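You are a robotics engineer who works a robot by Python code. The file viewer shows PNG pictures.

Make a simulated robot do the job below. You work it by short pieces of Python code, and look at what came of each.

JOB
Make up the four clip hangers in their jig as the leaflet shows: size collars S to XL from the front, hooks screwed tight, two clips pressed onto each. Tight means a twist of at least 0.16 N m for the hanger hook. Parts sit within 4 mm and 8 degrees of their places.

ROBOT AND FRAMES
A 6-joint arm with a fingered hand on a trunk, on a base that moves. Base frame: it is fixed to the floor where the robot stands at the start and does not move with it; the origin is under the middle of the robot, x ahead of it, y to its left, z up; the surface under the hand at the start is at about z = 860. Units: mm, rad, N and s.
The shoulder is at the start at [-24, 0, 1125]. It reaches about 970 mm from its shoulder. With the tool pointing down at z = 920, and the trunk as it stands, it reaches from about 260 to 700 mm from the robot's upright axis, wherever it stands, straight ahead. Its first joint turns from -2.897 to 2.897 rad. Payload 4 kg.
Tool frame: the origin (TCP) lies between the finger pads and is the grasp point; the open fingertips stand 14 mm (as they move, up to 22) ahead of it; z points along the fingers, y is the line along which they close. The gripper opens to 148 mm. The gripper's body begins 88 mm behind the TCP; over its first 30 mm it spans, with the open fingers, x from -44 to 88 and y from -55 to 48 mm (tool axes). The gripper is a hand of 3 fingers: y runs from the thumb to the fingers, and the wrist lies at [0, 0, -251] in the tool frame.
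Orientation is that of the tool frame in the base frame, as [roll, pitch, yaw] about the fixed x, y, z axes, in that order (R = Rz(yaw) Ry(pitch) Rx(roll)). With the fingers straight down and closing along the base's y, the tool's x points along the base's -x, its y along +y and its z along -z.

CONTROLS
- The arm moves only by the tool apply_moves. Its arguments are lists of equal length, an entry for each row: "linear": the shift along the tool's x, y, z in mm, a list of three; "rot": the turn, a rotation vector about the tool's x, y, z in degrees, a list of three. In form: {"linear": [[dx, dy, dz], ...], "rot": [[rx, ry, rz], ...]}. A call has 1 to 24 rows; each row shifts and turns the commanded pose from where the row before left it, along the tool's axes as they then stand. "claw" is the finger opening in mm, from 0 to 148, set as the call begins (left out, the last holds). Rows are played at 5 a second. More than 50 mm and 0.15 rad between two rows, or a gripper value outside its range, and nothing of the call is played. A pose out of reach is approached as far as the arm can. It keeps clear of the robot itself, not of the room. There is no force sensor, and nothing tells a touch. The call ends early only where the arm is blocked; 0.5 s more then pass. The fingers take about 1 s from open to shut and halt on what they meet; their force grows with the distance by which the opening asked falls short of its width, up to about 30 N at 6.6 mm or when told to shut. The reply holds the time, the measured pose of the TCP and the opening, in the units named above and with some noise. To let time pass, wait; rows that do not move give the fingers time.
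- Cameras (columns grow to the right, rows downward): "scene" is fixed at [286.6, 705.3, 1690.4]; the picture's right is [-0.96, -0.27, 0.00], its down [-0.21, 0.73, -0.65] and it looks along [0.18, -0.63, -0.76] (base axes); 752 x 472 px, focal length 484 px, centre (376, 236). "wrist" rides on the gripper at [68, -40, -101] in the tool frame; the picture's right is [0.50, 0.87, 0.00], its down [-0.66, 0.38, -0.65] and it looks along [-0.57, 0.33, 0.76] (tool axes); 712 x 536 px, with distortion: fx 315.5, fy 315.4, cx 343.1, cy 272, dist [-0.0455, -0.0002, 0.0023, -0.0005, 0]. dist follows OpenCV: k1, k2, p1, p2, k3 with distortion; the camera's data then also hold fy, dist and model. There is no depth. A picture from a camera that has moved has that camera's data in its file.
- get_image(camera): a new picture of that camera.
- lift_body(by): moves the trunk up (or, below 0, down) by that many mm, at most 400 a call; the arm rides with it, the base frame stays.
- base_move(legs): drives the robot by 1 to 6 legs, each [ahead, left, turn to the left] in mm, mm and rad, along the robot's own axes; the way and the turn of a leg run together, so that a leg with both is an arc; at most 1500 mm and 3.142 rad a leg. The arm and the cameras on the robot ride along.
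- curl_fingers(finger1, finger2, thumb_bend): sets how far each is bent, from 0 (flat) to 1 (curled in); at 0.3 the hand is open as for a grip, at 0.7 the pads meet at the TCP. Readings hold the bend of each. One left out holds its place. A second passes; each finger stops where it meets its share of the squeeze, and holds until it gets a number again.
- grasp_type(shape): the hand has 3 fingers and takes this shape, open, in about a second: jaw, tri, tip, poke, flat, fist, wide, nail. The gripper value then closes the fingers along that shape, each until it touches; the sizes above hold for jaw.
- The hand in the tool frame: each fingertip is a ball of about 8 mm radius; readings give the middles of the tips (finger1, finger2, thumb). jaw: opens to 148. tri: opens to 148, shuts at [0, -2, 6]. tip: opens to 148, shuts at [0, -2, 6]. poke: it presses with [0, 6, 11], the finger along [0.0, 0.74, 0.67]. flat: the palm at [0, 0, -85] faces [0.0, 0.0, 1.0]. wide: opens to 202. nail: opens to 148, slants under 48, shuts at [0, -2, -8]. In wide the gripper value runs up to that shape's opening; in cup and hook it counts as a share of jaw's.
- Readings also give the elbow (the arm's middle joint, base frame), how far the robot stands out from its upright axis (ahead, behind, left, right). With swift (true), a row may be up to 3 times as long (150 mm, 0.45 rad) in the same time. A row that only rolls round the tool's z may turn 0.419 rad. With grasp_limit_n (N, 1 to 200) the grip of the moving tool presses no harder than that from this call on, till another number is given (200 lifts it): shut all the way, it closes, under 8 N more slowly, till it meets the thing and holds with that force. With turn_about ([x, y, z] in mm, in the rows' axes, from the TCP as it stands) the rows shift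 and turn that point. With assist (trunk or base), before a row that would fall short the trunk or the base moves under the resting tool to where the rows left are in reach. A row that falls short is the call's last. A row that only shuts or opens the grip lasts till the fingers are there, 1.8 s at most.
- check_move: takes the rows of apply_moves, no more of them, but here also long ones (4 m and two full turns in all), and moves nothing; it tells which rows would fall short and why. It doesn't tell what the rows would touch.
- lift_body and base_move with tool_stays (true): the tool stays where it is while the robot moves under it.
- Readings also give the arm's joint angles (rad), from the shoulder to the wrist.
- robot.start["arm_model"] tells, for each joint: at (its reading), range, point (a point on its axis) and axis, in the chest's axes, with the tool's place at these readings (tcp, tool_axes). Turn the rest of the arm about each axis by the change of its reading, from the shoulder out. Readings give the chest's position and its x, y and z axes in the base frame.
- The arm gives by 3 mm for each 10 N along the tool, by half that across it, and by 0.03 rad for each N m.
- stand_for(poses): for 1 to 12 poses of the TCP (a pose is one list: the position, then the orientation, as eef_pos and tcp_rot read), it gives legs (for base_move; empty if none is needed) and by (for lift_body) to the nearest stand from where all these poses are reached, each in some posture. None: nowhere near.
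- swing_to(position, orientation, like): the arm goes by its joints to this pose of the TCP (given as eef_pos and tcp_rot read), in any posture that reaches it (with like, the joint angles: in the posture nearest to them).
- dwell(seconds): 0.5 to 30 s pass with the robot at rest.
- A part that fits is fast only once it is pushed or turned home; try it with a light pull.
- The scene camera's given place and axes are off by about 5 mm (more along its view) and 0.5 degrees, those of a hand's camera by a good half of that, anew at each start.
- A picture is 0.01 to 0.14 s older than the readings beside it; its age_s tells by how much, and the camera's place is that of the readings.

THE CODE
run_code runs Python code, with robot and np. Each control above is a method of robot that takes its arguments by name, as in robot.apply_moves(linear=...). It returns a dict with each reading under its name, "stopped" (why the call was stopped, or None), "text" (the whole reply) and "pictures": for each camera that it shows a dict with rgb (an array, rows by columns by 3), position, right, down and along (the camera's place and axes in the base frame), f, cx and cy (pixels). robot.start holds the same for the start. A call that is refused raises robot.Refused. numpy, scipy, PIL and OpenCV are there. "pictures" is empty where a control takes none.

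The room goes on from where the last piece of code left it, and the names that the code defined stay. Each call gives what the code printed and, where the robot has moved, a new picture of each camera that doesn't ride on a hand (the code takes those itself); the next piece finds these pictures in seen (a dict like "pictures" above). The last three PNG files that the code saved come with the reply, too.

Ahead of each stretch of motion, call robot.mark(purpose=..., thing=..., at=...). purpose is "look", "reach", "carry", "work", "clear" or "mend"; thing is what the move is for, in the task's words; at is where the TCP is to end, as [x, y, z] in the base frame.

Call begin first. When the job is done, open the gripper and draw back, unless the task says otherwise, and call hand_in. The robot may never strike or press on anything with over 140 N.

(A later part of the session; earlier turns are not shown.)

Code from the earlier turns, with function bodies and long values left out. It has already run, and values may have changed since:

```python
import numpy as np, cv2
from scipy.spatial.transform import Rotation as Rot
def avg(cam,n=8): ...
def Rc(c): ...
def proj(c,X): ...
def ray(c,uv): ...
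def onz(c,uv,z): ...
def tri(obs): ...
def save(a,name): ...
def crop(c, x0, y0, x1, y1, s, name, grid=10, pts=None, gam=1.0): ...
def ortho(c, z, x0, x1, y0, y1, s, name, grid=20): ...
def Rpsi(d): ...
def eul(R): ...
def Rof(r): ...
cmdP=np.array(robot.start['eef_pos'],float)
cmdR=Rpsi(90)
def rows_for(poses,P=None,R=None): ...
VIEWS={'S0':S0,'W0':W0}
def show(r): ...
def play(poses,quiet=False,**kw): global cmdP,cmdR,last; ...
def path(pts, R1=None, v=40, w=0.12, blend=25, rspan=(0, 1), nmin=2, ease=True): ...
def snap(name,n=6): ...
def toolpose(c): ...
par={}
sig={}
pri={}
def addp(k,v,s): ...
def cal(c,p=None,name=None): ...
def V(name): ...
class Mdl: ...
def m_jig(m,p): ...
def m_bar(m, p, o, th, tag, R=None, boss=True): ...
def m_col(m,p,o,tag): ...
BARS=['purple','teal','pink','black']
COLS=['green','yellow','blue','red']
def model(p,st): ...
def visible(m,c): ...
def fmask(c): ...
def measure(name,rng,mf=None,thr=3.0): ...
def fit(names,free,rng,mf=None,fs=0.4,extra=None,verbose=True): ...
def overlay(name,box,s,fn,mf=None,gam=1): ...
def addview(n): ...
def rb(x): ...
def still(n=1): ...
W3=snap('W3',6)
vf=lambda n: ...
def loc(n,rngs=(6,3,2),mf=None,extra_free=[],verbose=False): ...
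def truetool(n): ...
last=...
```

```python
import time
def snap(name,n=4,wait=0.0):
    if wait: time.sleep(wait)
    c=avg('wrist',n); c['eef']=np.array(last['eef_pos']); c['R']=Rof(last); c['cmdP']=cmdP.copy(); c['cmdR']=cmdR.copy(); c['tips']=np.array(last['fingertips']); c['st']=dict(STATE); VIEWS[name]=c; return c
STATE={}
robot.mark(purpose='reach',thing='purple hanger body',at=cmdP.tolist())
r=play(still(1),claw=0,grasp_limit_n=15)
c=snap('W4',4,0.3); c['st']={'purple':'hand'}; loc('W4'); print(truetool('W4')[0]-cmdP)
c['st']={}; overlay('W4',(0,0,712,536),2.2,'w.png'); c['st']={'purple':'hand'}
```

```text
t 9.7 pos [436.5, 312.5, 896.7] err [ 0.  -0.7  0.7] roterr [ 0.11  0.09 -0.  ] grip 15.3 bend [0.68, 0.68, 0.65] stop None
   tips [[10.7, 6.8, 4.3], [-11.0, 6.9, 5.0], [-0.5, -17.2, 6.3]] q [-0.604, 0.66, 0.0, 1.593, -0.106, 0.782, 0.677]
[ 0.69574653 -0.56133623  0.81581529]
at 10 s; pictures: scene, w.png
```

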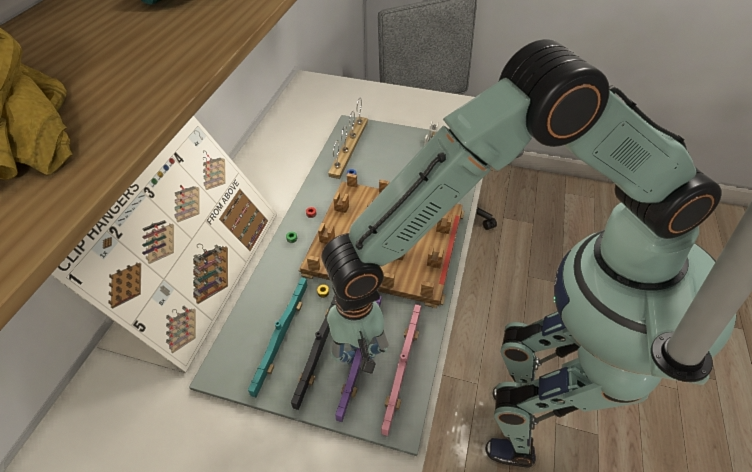

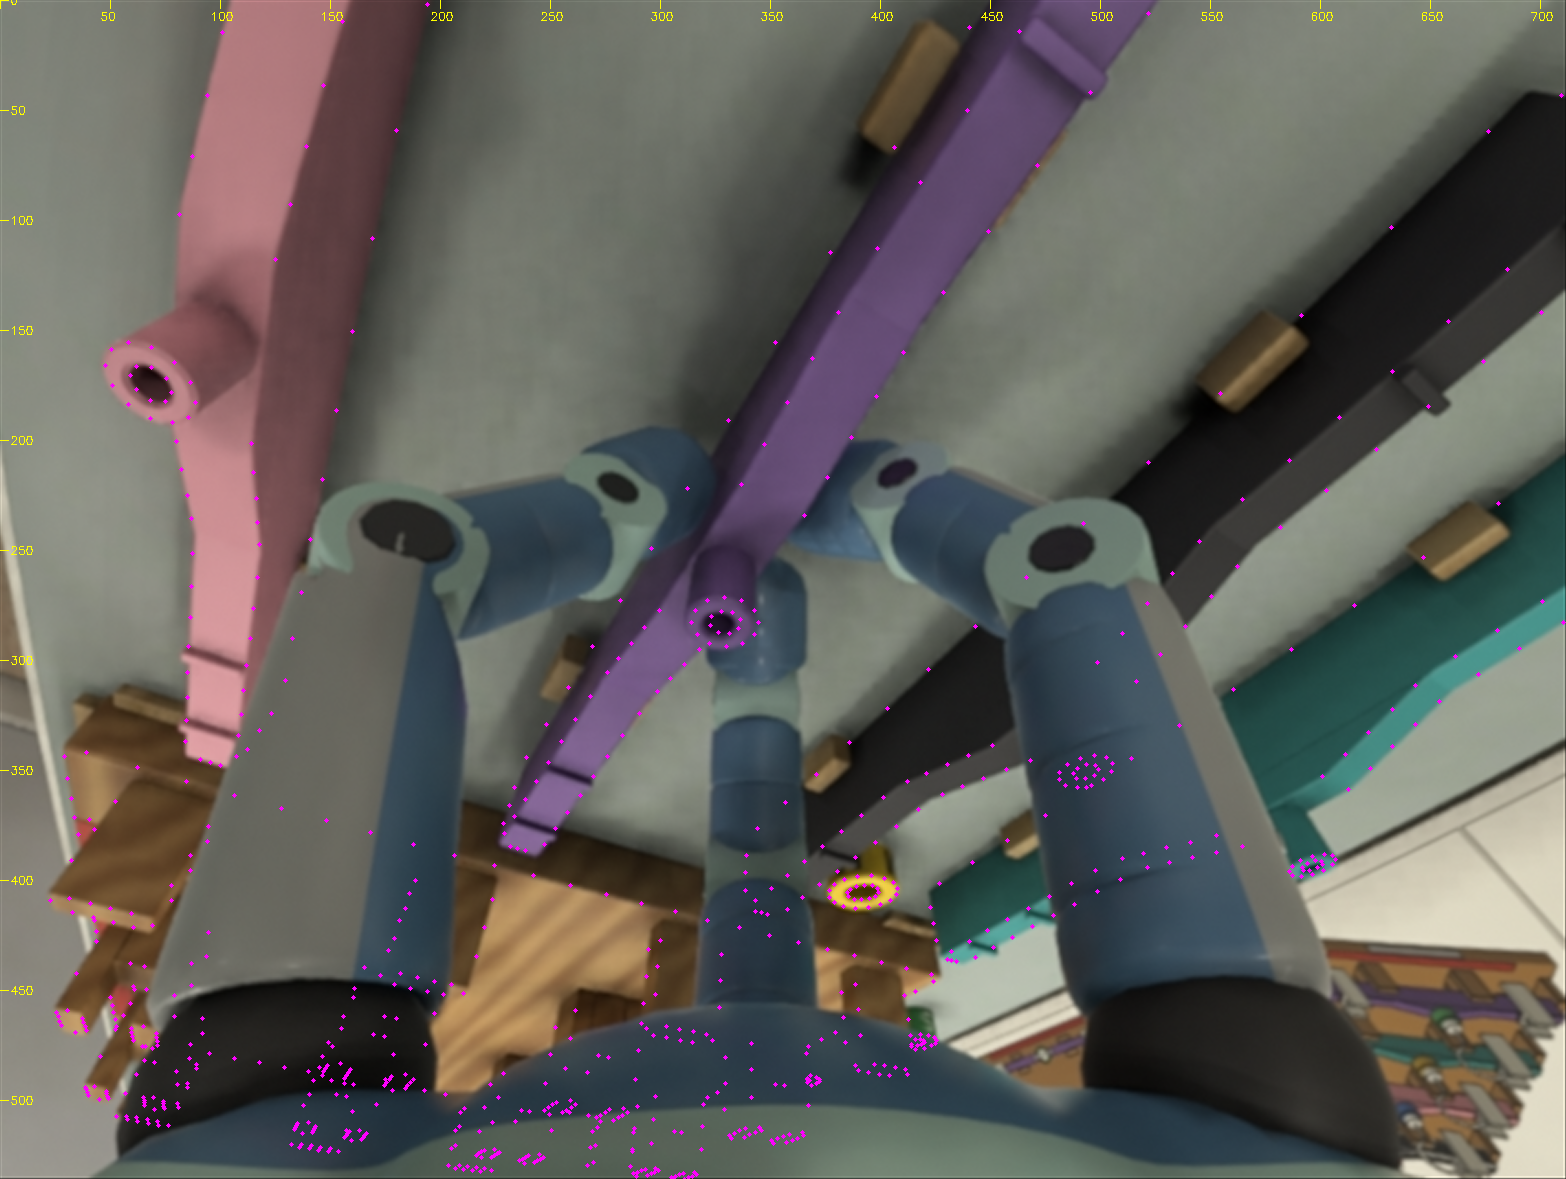

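```python
def model(p,st):
    m=Mdl(); m_jig(m,p)
    for n in BARS:
        s=st.get(n,'home')
        if s=='home': m_bar(m,p,(p[n+'x'],p[n+'y'],p['z0']),p[n+'th'],n)
        elif s=='jig': m_bar(m,p,(p[n+'Jx'],p[n+'Jy'],p['zf']),p[n+'Jth'],n,boss=st.get(COLS[BARS.index(n)],'home')!='jig')
        elif s=='held': m_bar(m,p,(p['Hx'],p['Hy'],p['Hz']),0,n,R=Rot.from_rotvec(np.radians([p['Hrx'],p['Hry'],p['Hrz']])).as_matrix())
    for n in COLS:
        if st.get(n,'home')=='home': m_col(m,p,(p[n+'x'],p[n+'y'],p['zc']),n)
    return m.done()
HK=['Hx','Hy','Hz','Hrx','Hry','Hrz']
def slot(i):
    d=(i-1.5)*par['pitch']; t=np.radians(par['jth']); return np.array([par['jx']+d*np.cos(t),par['jy']+d*np.sin(t)])
def measbar(n,bar,off):
    c=snap(n,4,0.5); c['st'][bar]='hand'; loc(n,(5,3)); T,R=truetool(n)
    c['st'][bar]='held'
    for k,v in zip(HK,[*(T+off),0,0,-0.1]): addp(k,v,2 if len(k)==2 else 1.5)
    for rng in (6,3): fit([n],HK,rng,fs=1,verbose=False)
    for rng in (2,2): sd=fit([n],vf(n)+HK,rng)
    T,R=truetool(n); H=np.array([par[k] for k in HK]); c['st'][bar]='hand'
    print('tool-cmd',(T-cmdP).round(2),'bar',H.round(2),'off',(H[:3]-T).round(2),'sd',np.round([sd[k] for k in HK],2))
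    c['st'][bar]='held'; overlay(n,(0,0,712,536),2.2,'w.png'); c['st'][bar]='hand'
    return H,T
STATE['purple']='hand'
s=slot(0); print(s)
robot.mark(purpose='carry',thing='purple hanger body',at=[s[0]+5.2,s[1],939])
r=play(path([(436.5,313.2,985),(s[0]+5.2,s[1],985),(s[0]+5.2,s[1],961)],v=42,blend=[30,20]))
H,T=measbar('B1','purple',np.array([-5.4,0.5,-26.8]))
```

```text
[341.30361183  23.47274181]
t 12.6 pos [346.3, 23.4, 962.6] err [-0.2 -0.1  1.6] roterr [ 0.11  0.09 -0.  ] grip 14.9 bend [0.71, 0.71, 0.65] stop None
   tips [[5.9, 7.5, 3.1], [-6.5, 6.7, 3.1], [0.1, -16.5, 6.5]] q [-0.065, 0.154, 0.0, 2.241, -0.014, 0.616, 0.075]
rng 2 {'B1': (305, 0.29)}
rng 2 {'B1': (305, 0.29)}
tool-cmd [ 0.54 -0.89  0.72] bar [ 3.4327e+02  2.3550e+01  9.3480e+02 -5.7000e-01 -2.4800e+00 -1.0800e+00] off [ -3.77   0.98 -26.92] sd [0.19 0.66 0.6  0.19 0.28 0.08]
at 13 s; pictures: scene, w.png
```

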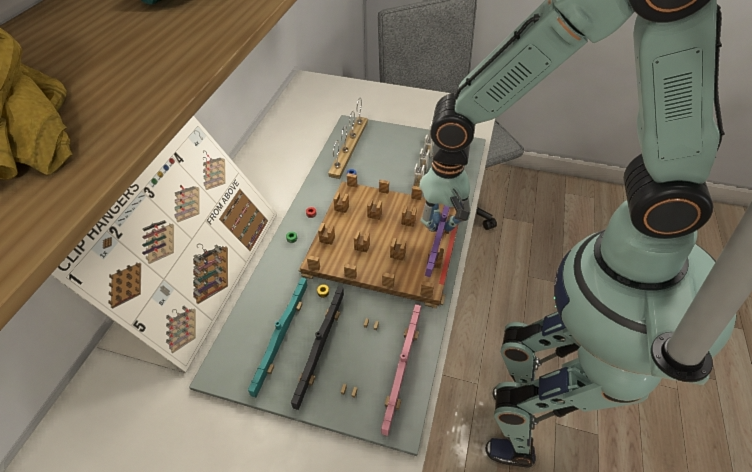

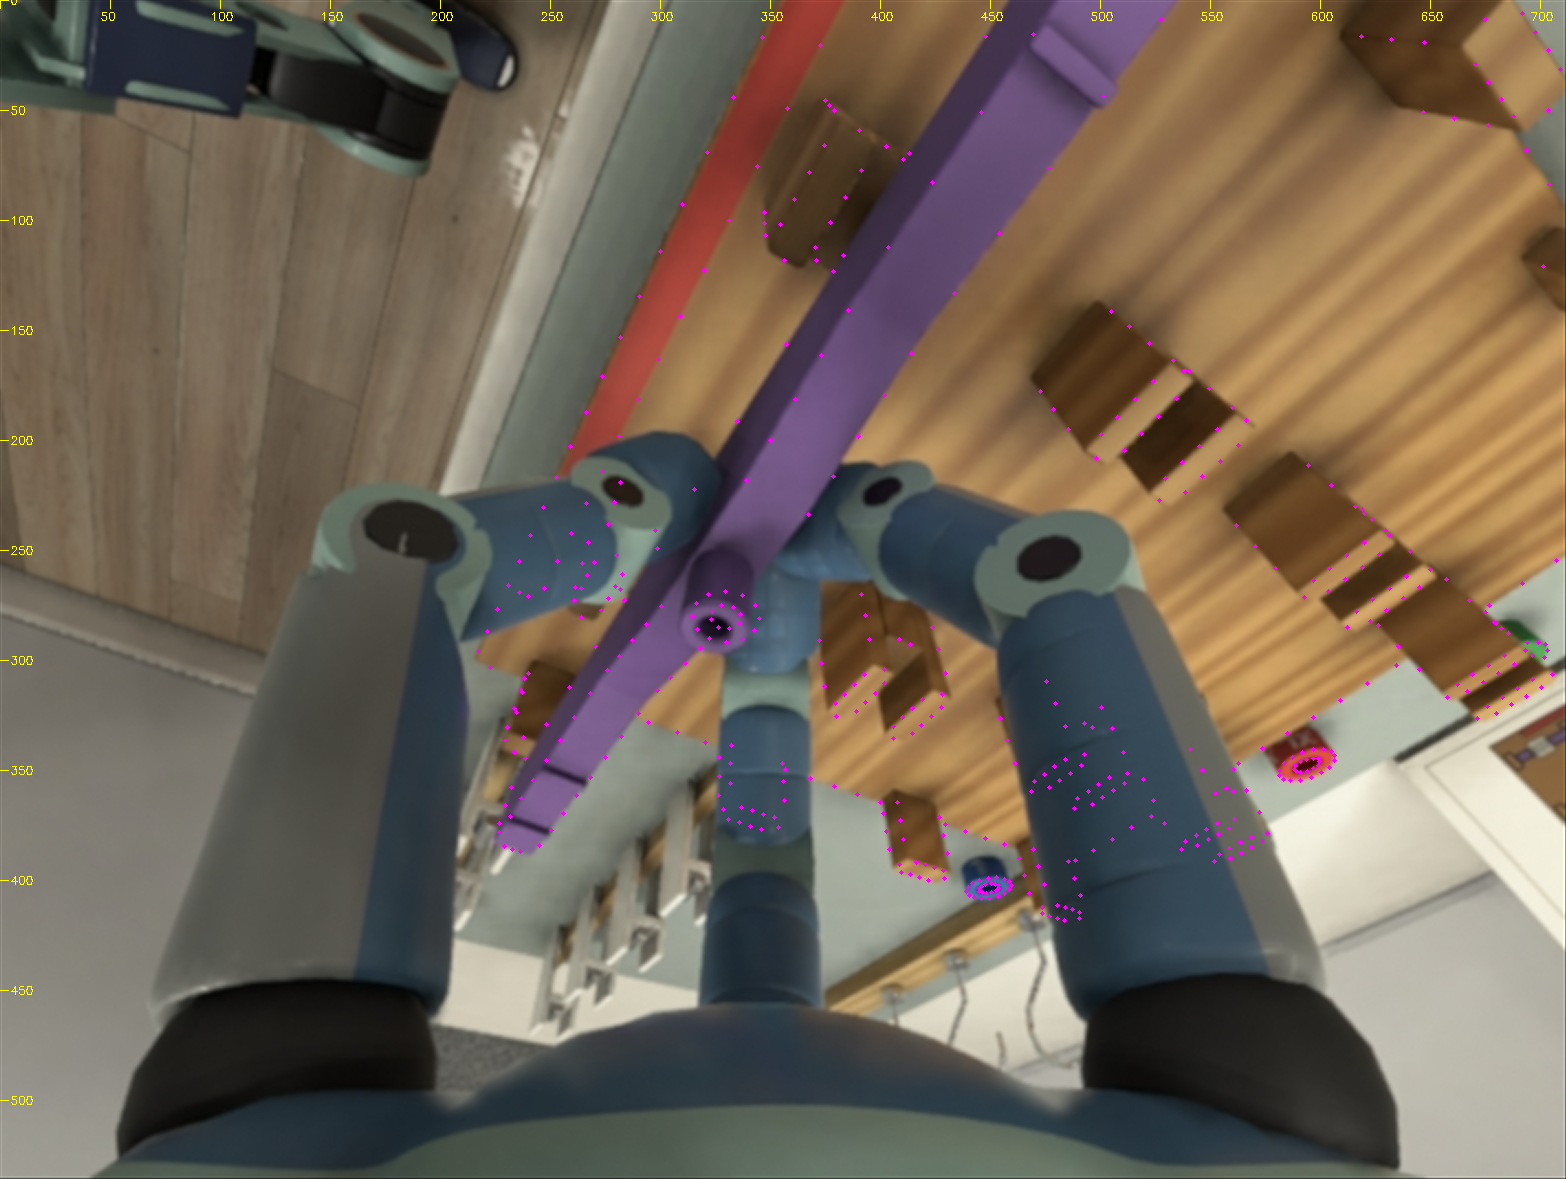

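```python
_mb=m_bar
def m_bar(m,p,o,th,tag,R=None,boss=True):
    _mb(m,p,o,th,tag,R,False); zb=p['zbo']-p['z0']; z1=p['z1']-p['z0']
    if boss: m.circ((0,0,zb),p['rbo'],20); m.circ((0,0,zb),p['rho'],14)
    for y in (-p['m2'],-p['m1'],p['m1'],p['m2']):
        for e in (-1,1): m.edge((-p['t'],y+e*p['mw'],z1+p['mh']),(p['t'],y+e*p['mw'],z1+p['mh']),3,0.25)
        m.block((-p['t'],y-p['mw'],z1),(p['t'],y+p['mw'],z1+p['mh']))
addp('mw',1.5,1);addp('mh',2,1);par['m1']=pri['m1']=81.5;par['m2']=pri['m2']=108.5
for n in ['W0','W1','W2','W3','B1']:
    for a in 'xyz': sig[n+'_t'+a]=0.7;sig[n+'_r'+a]=0.08
pri['pitch']=80;sig['pitch']=0.03
for rng in (3,2): fit(['W1','W2','W3'],['mw','mh','m1','m2','h1','h2','z2'],rng)
print({k:round(par[k],2) for k in ['mw','mh','m1','m2','h1','h2','z2']})
VIEWS['B1']['st']['purple']='held'
for k,v in zip(HK,[344.3,23.2,934.8,-0.5,-6,-1.0]): addp(k,v,2 if len(k)==2 else 4)
for rng in (6,4,3): fit(['B1'],HK,rng,fs=1.5,verbose=False)
for rng in (2,2): sd=fit(['B1'],vf('B1')+HK,rng)
print(np.round([par[k] for k in HK],2).tolist(),np.round([sd[k] for k in HK],2),truetool('B1')[0])
overlay('B1',(200,0,560,420),3.5,'w.png');overlay('W3',(30,0,560,420),3,'w2.png');
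```

```text
rng 3 {'W1': (737, 0.23), 'W2': (484, 0.22), 'W3': (288, 0.28)}
rng 2 {'W1': (719, 0.22), 'W2': (476, 0.22), 'W3': (284, 0.28)}
{'mw': np.float64(1.15), 'mh': np.float64(2.44), 'm1': np.float64(81.57), 'm2': np.float64(108.67), 'h1': np.float64(11.61), 'h2': np.float64(46.68), 'z2': np.float64(903.55)}
rng 2 {'B1': (329, 0.29)}
rng 2 {'B1': (326, 0.27)}
[342.99, 22.73, 936.26, 0.49, -3.22, -0.75] [0.13 0.11 0.18 0.11 0.19 0.06] [347.04594167  22.59998639 961.72866133]
at 13 s; pictures: w.png, w2.png
```

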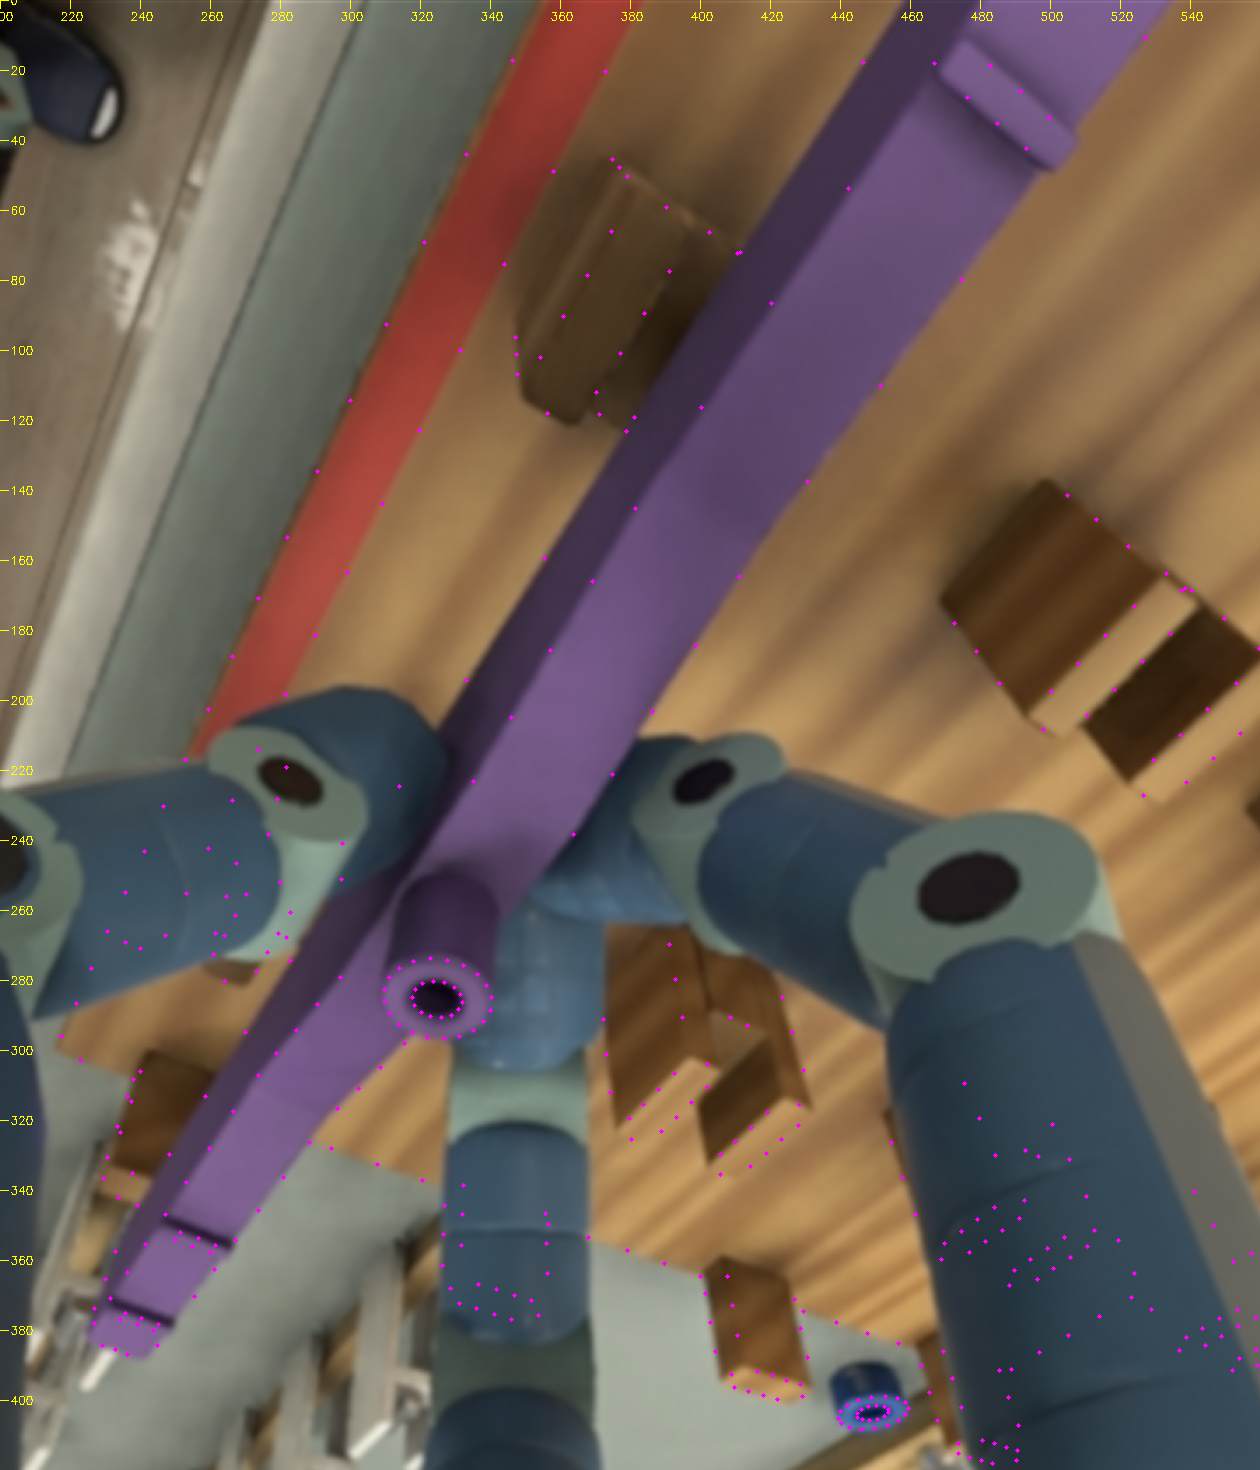

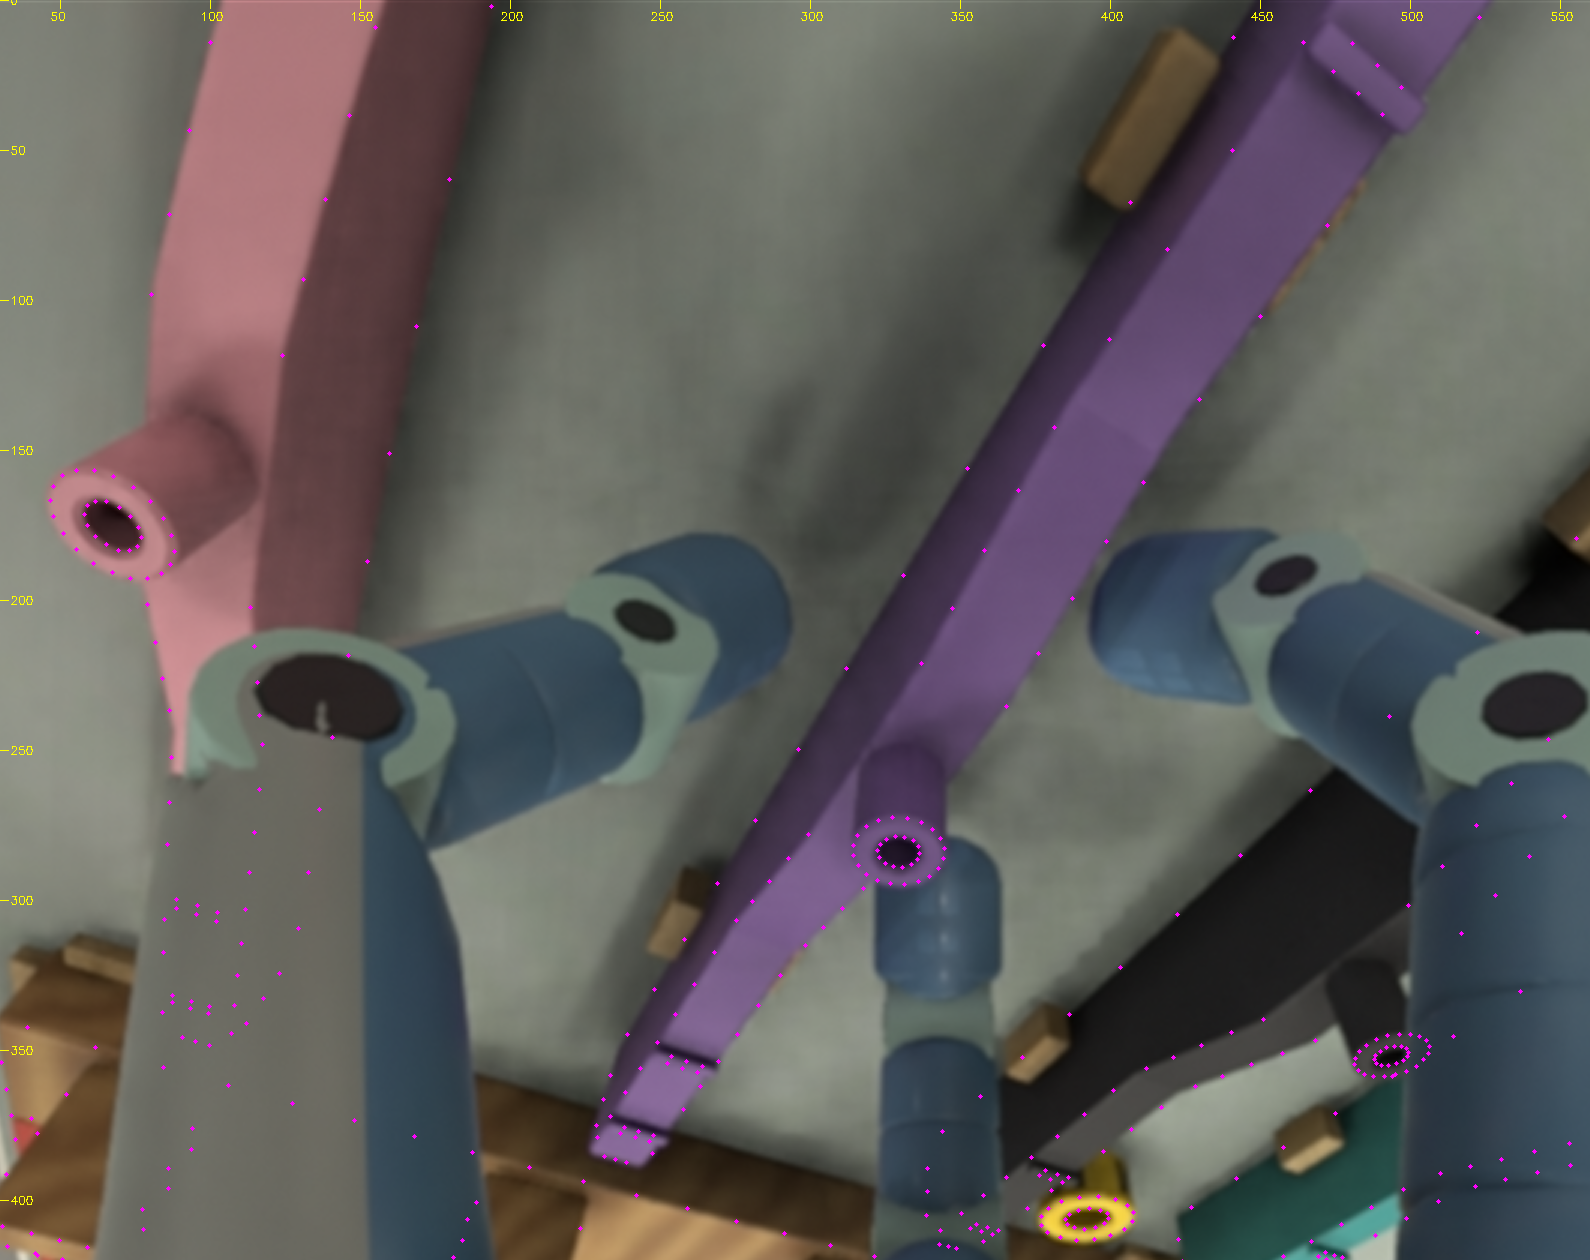

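```python
VIEWS['B1']['st']['purple']='hand'
def aim(H,tp,trv):
    # command pose that brings the held thing from pose H to position tp, rotation vector trv (deg)
    D=Rot.from_rotvec(np.radians(trv)).as_matrix()@Rot.from_rotvec(np.radians(H[3:])).as_matrix().T
    return np.array(tp)+D@(cmdP-H[:3]), D@cmdR
def measbar(n,bar,H0,show_=True):
    c=snap(n,4,0.5); c['st'][bar]='hand'; loc(n,(5,3)); T,R=truetool(n)
    c['st'][bar]='held'; best=None
    for dr in (0,-2.5,2.5):
        for k,v in zip(HK,np.array(H0)+[0,0,0,0,dr,0]): addp(k,v,3 if len(k)==2 else 4)
        par['Hx']-=dr*0.35
        for k,d in zip(HK[:3],T-cmdP): par[k]+=d
        for rng in (7,5,3,2): fit([n],HK,rng,fs=1.5 if rng>2 else 0.5,verbose=False)
        o=measure(n,1.2); m=model(par,c['st']); sc=(m.tag[o[:,0].astype(int)]==bar).sum()
        if best is None or sc>best[0]: best=(sc,{k:par[k] for k in HK})
    par.update(best[1])
    for rng in (2,2): sd=fit([n],vf(n)+HK,rng,verbose=False)
    T,R=truetool(n); H=np.array([par[k] for k in HK])
    print('n',best[0],'tool-cmd',(T-cmdP).round(2),'bar',H.round(2).tolist(),'off',(H[:3]-T).round(2),'sd',np.round([sd[k] for k in HK],2))
    overlay(n,(100,0,660,440),2.6,'w.png'); c['st'][bar]='hand'
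    return H,T
H=np.array([par[k] for k in HK]); s=slot(0)
p,R=aim(H,[*s,930.5],[0,0,par['jth']]); print(p)
r=play(path([p],R,v=4,nmin=3))
H,T=measbar('B2','purple',[s[0]-.5,s[1]+.9,930,0,0,-0.1])
```

```text
[346.19430993  24.47593391 954.99547574]
t 13.5 pos [346.0, 24.8, 956.7] err [-0.2  0.3  1.7] roterr [ 0.24  0.02 -0.26] grip 14.9 bend [0.71, 0.71, 0.65] stop None
   tips [[5.5, 6.1, 3.1], [-5.6, 6.1, 1.6], [0.1, -16.5, 6.5]] q [-0.07, 0.194, 0.0, 2.203, -0.019, 0.668, 0.079]
n 76 tool-cmd [ 0.6  -0.78  0.29] bar [341.29, 23.76, 930.04, -0.09, -0.19, 0.09] off [ -5.5    0.07 -25.25] sd [0.12 0.13 0.22 0.13 0.2  0.06]
at 14 s; pictures: scene, w.png
```

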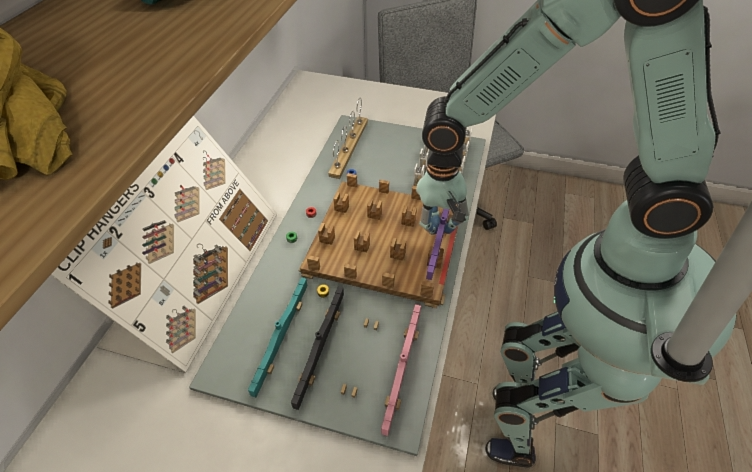

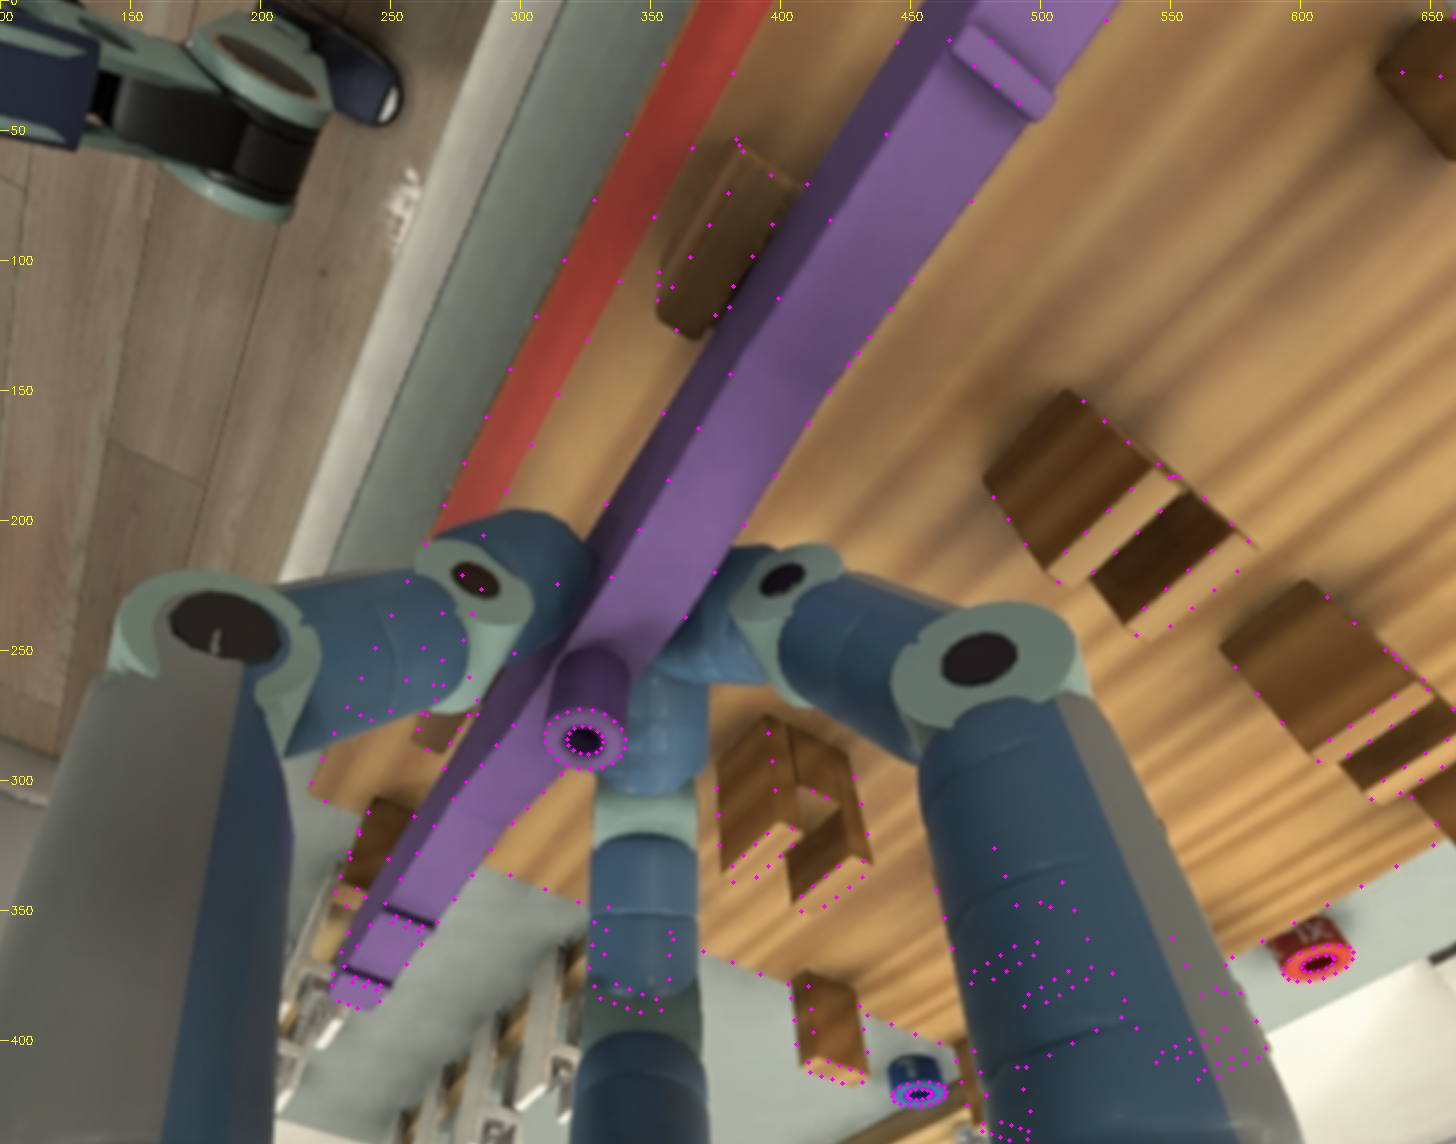

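```python
p,R=aim(H,[*s,911.8],[0,0,par['jth']])
r=play(path([p+[0,0,16],p],R,v=6,blend=1,rspan=(0,0.15)))
H,T=measbar('B3','purple',[s[0]-.5,s[1]+.9,911.5,0,0,-0.1])
```

```text
t 14.9 pos [344.6, 23.5, 939.7] err [-1.7 -0.6  3. ] roterr [ 0.15 -0.17 -0.05] grip 14.9 bend [0.71, 0.71, 0.65] stop None
   tips [[5.5, 6.1, 3.1], [-5.6, 6.1, 1.6], [0.1, -16.5, 6.5]] q [-0.066, 0.23, 0.0, 2.215, -0.019, 0.62, 0.077]
n 68 tool-cmd [ 0.33 -1.49  1.79] bar [340.97, 22.7, 913.44, -0.14, 0.42, 0.03] off [ -5.65   0.07 -25.09] sd [0.13 0.11 0.25 0.16 0.22 0.06]
at 15 s; pictures: scene, w.png
```

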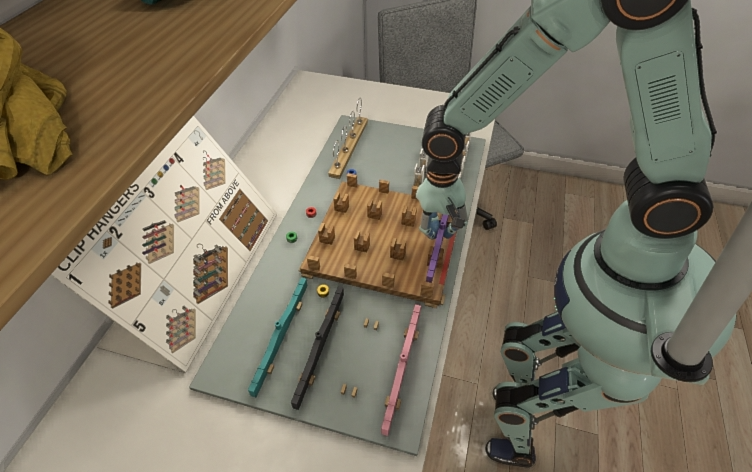

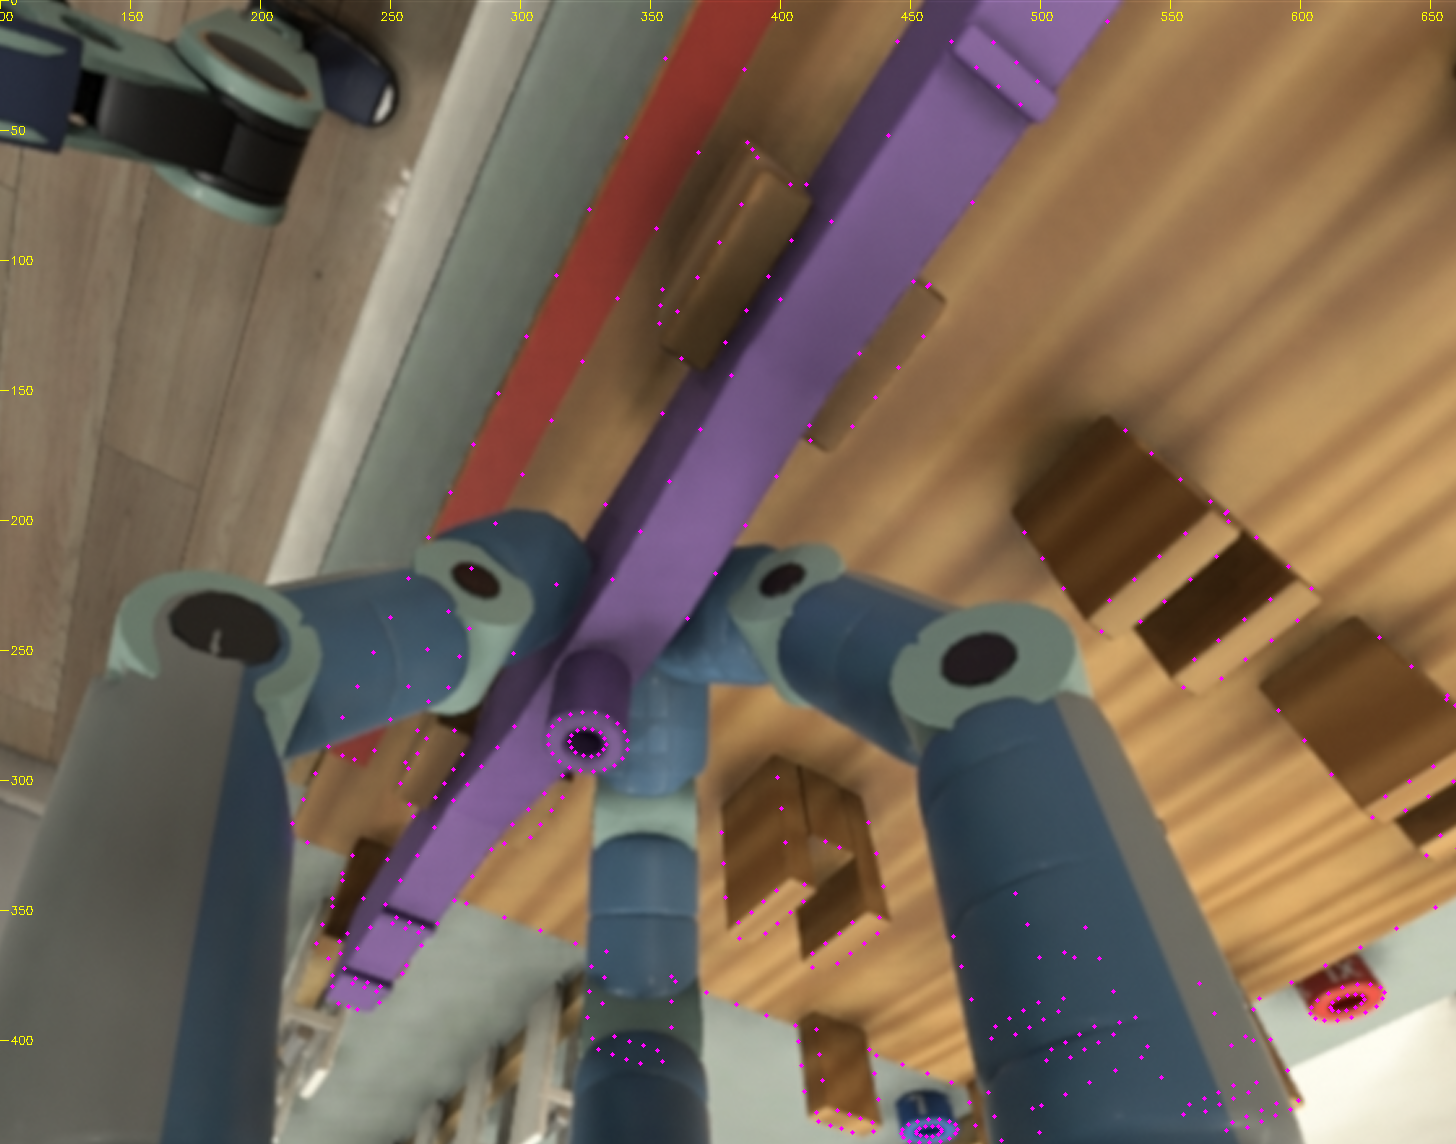

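```python
robot.mark(purpose='work',thing='purple hanger body',at=(cmdP+[0,0,-3]).tolist())
r=play(path([cmdP+[0.2,0.4,-3]],v=2))
H,T=measbar('B4','purple',[s[0]-.5,s[1]+1.3,909.5,0,0,-0.1])
```

```text
t 15.6 pos [346.4, 22.9, 938.3] err [-0.1 -1.6  4.6] roterr [-0.02 -0.17 -0.05] grip 14.9 bend [0.71, 0.71, 0.65] stop None
   tips [[4.5, 6.3, 3.4], [-5.6, 6.1, 1.6], [0.1, -16.5, 6.5]] q [-0.068, 0.236, 0.0, 2.211, -0.021, 0.62, 0.079]
n 74 tool-cmd [ 0.57 -1.51  4.06] bar [341.07, 22.83, 913.59, -0.04, 0.66, 0.06] off [ -5.99  -0.18 -24.21] sd [0.12 0.12 0.19 0.12 0.21 0.06]
at 16 s; pictures: scene, w.png
```

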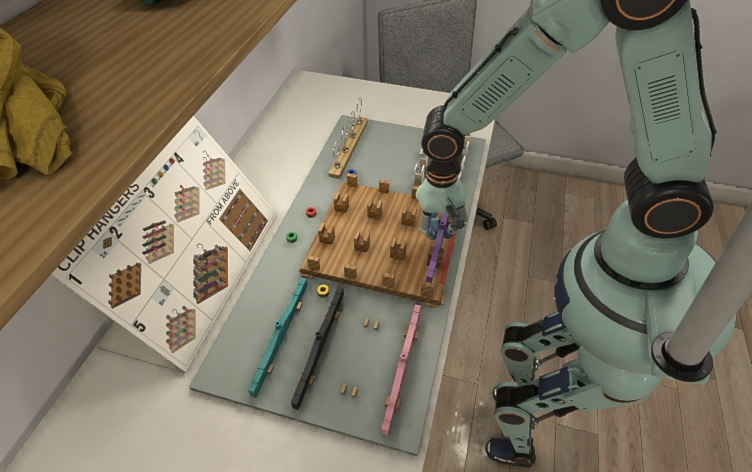

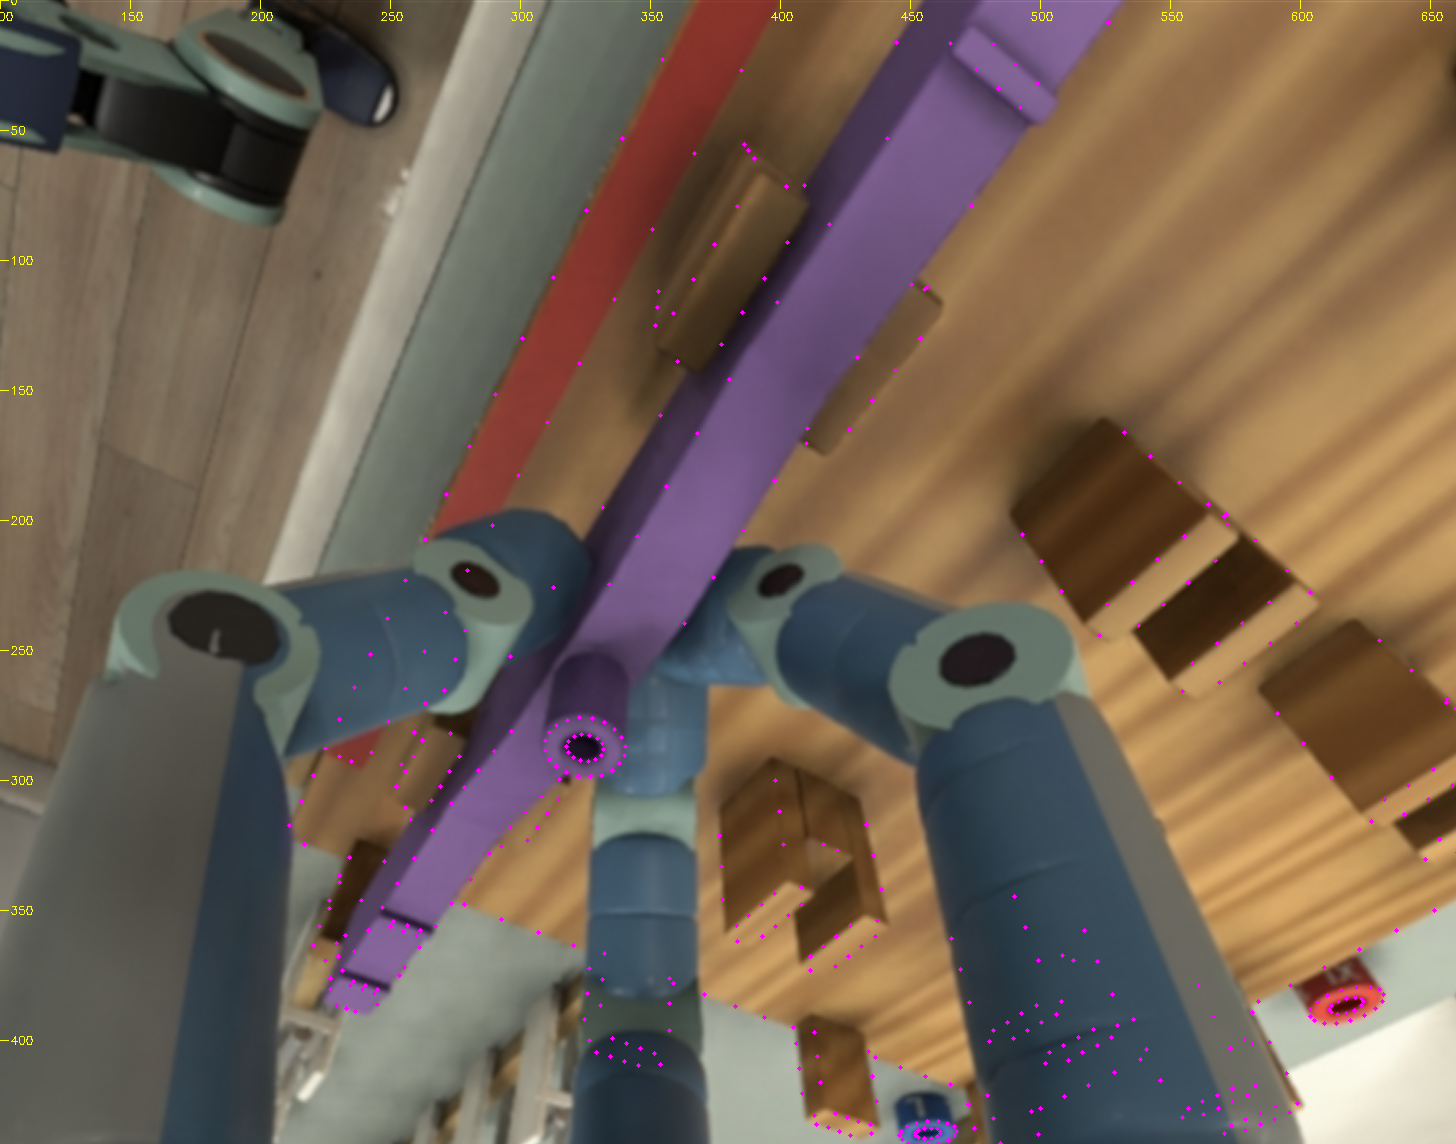

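```python
addp('zJ',913.5,1)
def model(p,st):
    m=Mdl(); m_jig(m,p)
    for n in BARS:
        s=st.get(n,'home')
        if s=='home': m_bar(m,p,(p[n+'x'],p[n+'y'],p['z0']),p[n+'th'],n)
        elif s=='jig': m_bar(m,p,(p[n+'Jx'],p[n+'Jy'],p['zJ']),p[n+'Jth'],n,boss=st.get(COLS[BARS.index(n)],'home')!='jig')
        elif s=='held': m_bar(m,p,(p['Hx'],p['Hy'],p['Hz']),0,n,R=Rot.from_rotvec(np.radians([p['Hrx'],p['Hry'],p['Hrz']])).as_matrix())
    for n in COLS:
        if st.get(n,'home')=='home': m_col(m,p,(p[n+'x'],p[n+'y'],p['zc']),n)
    return m.done()
def setJ(n,H): addp(n+'Jx',H[0],0.6);addp(n+'Jy',H[1],0.8);addp(n+'Jth',H[5],0.4);STATE[n]='jig'
setJ('purple',H)
def chain(*fs):
    # several paths one after the other, as one list of rows
    global cmdP,cmdR
    P_,R_=cmdP.copy(),cmdR.copy(); out=[]
    for f in fs:
        o=f(); out+=o; cmdP,cmdR=np.array(o[-1][0]),o[-1][1]
    cmdP,cmdR=P_,R_; return out
robot.mark(purpose='clear',thing='purple hanger body',at=(cmdP+[0,0,4]).tolist())
r=play(path([cmdP+[0,0,4]],v=3),claw=42,quiet=True)
g=np.array([par['tealx']+4.4,par['tealy']+0.6,895.5])
robot.mark(purpose='reach',thing='teal hanger body',at=g.tolist())
r=play(path([(cmdP[0],cmdP[1],1000),(g[0],g[1],985),g],Rpsi(-0.15),v=45,blend=[22,45],rspan=(0.1,0.8)))
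c=snap('W5',4,0.5); loc('W5'); print(truetool('W5')[0]-cmdP); overlay('W5',(0,0,712,536),2.2,'w.png');
```

```text
t 19.8 pos [596.3, 313.2, 896.1] err [-0.1 -0.6  0.6] roterr [-0.06 -0.03 -0.07] grip 42.1 bend [0.59, 0.58, 0.59] stop None
   tips [[25.1, 15.2, 5.6], [-24.8, 14.6, 6.0], [0.2, -29.7, 5.4]] q [-0.473, 1.047, 0.0, 0.778, -0.066, 1.197, 0.499]
[ 0.46373622 -1.23555984  0.44774986]
at 20 s; pictures: scene, w.png
```

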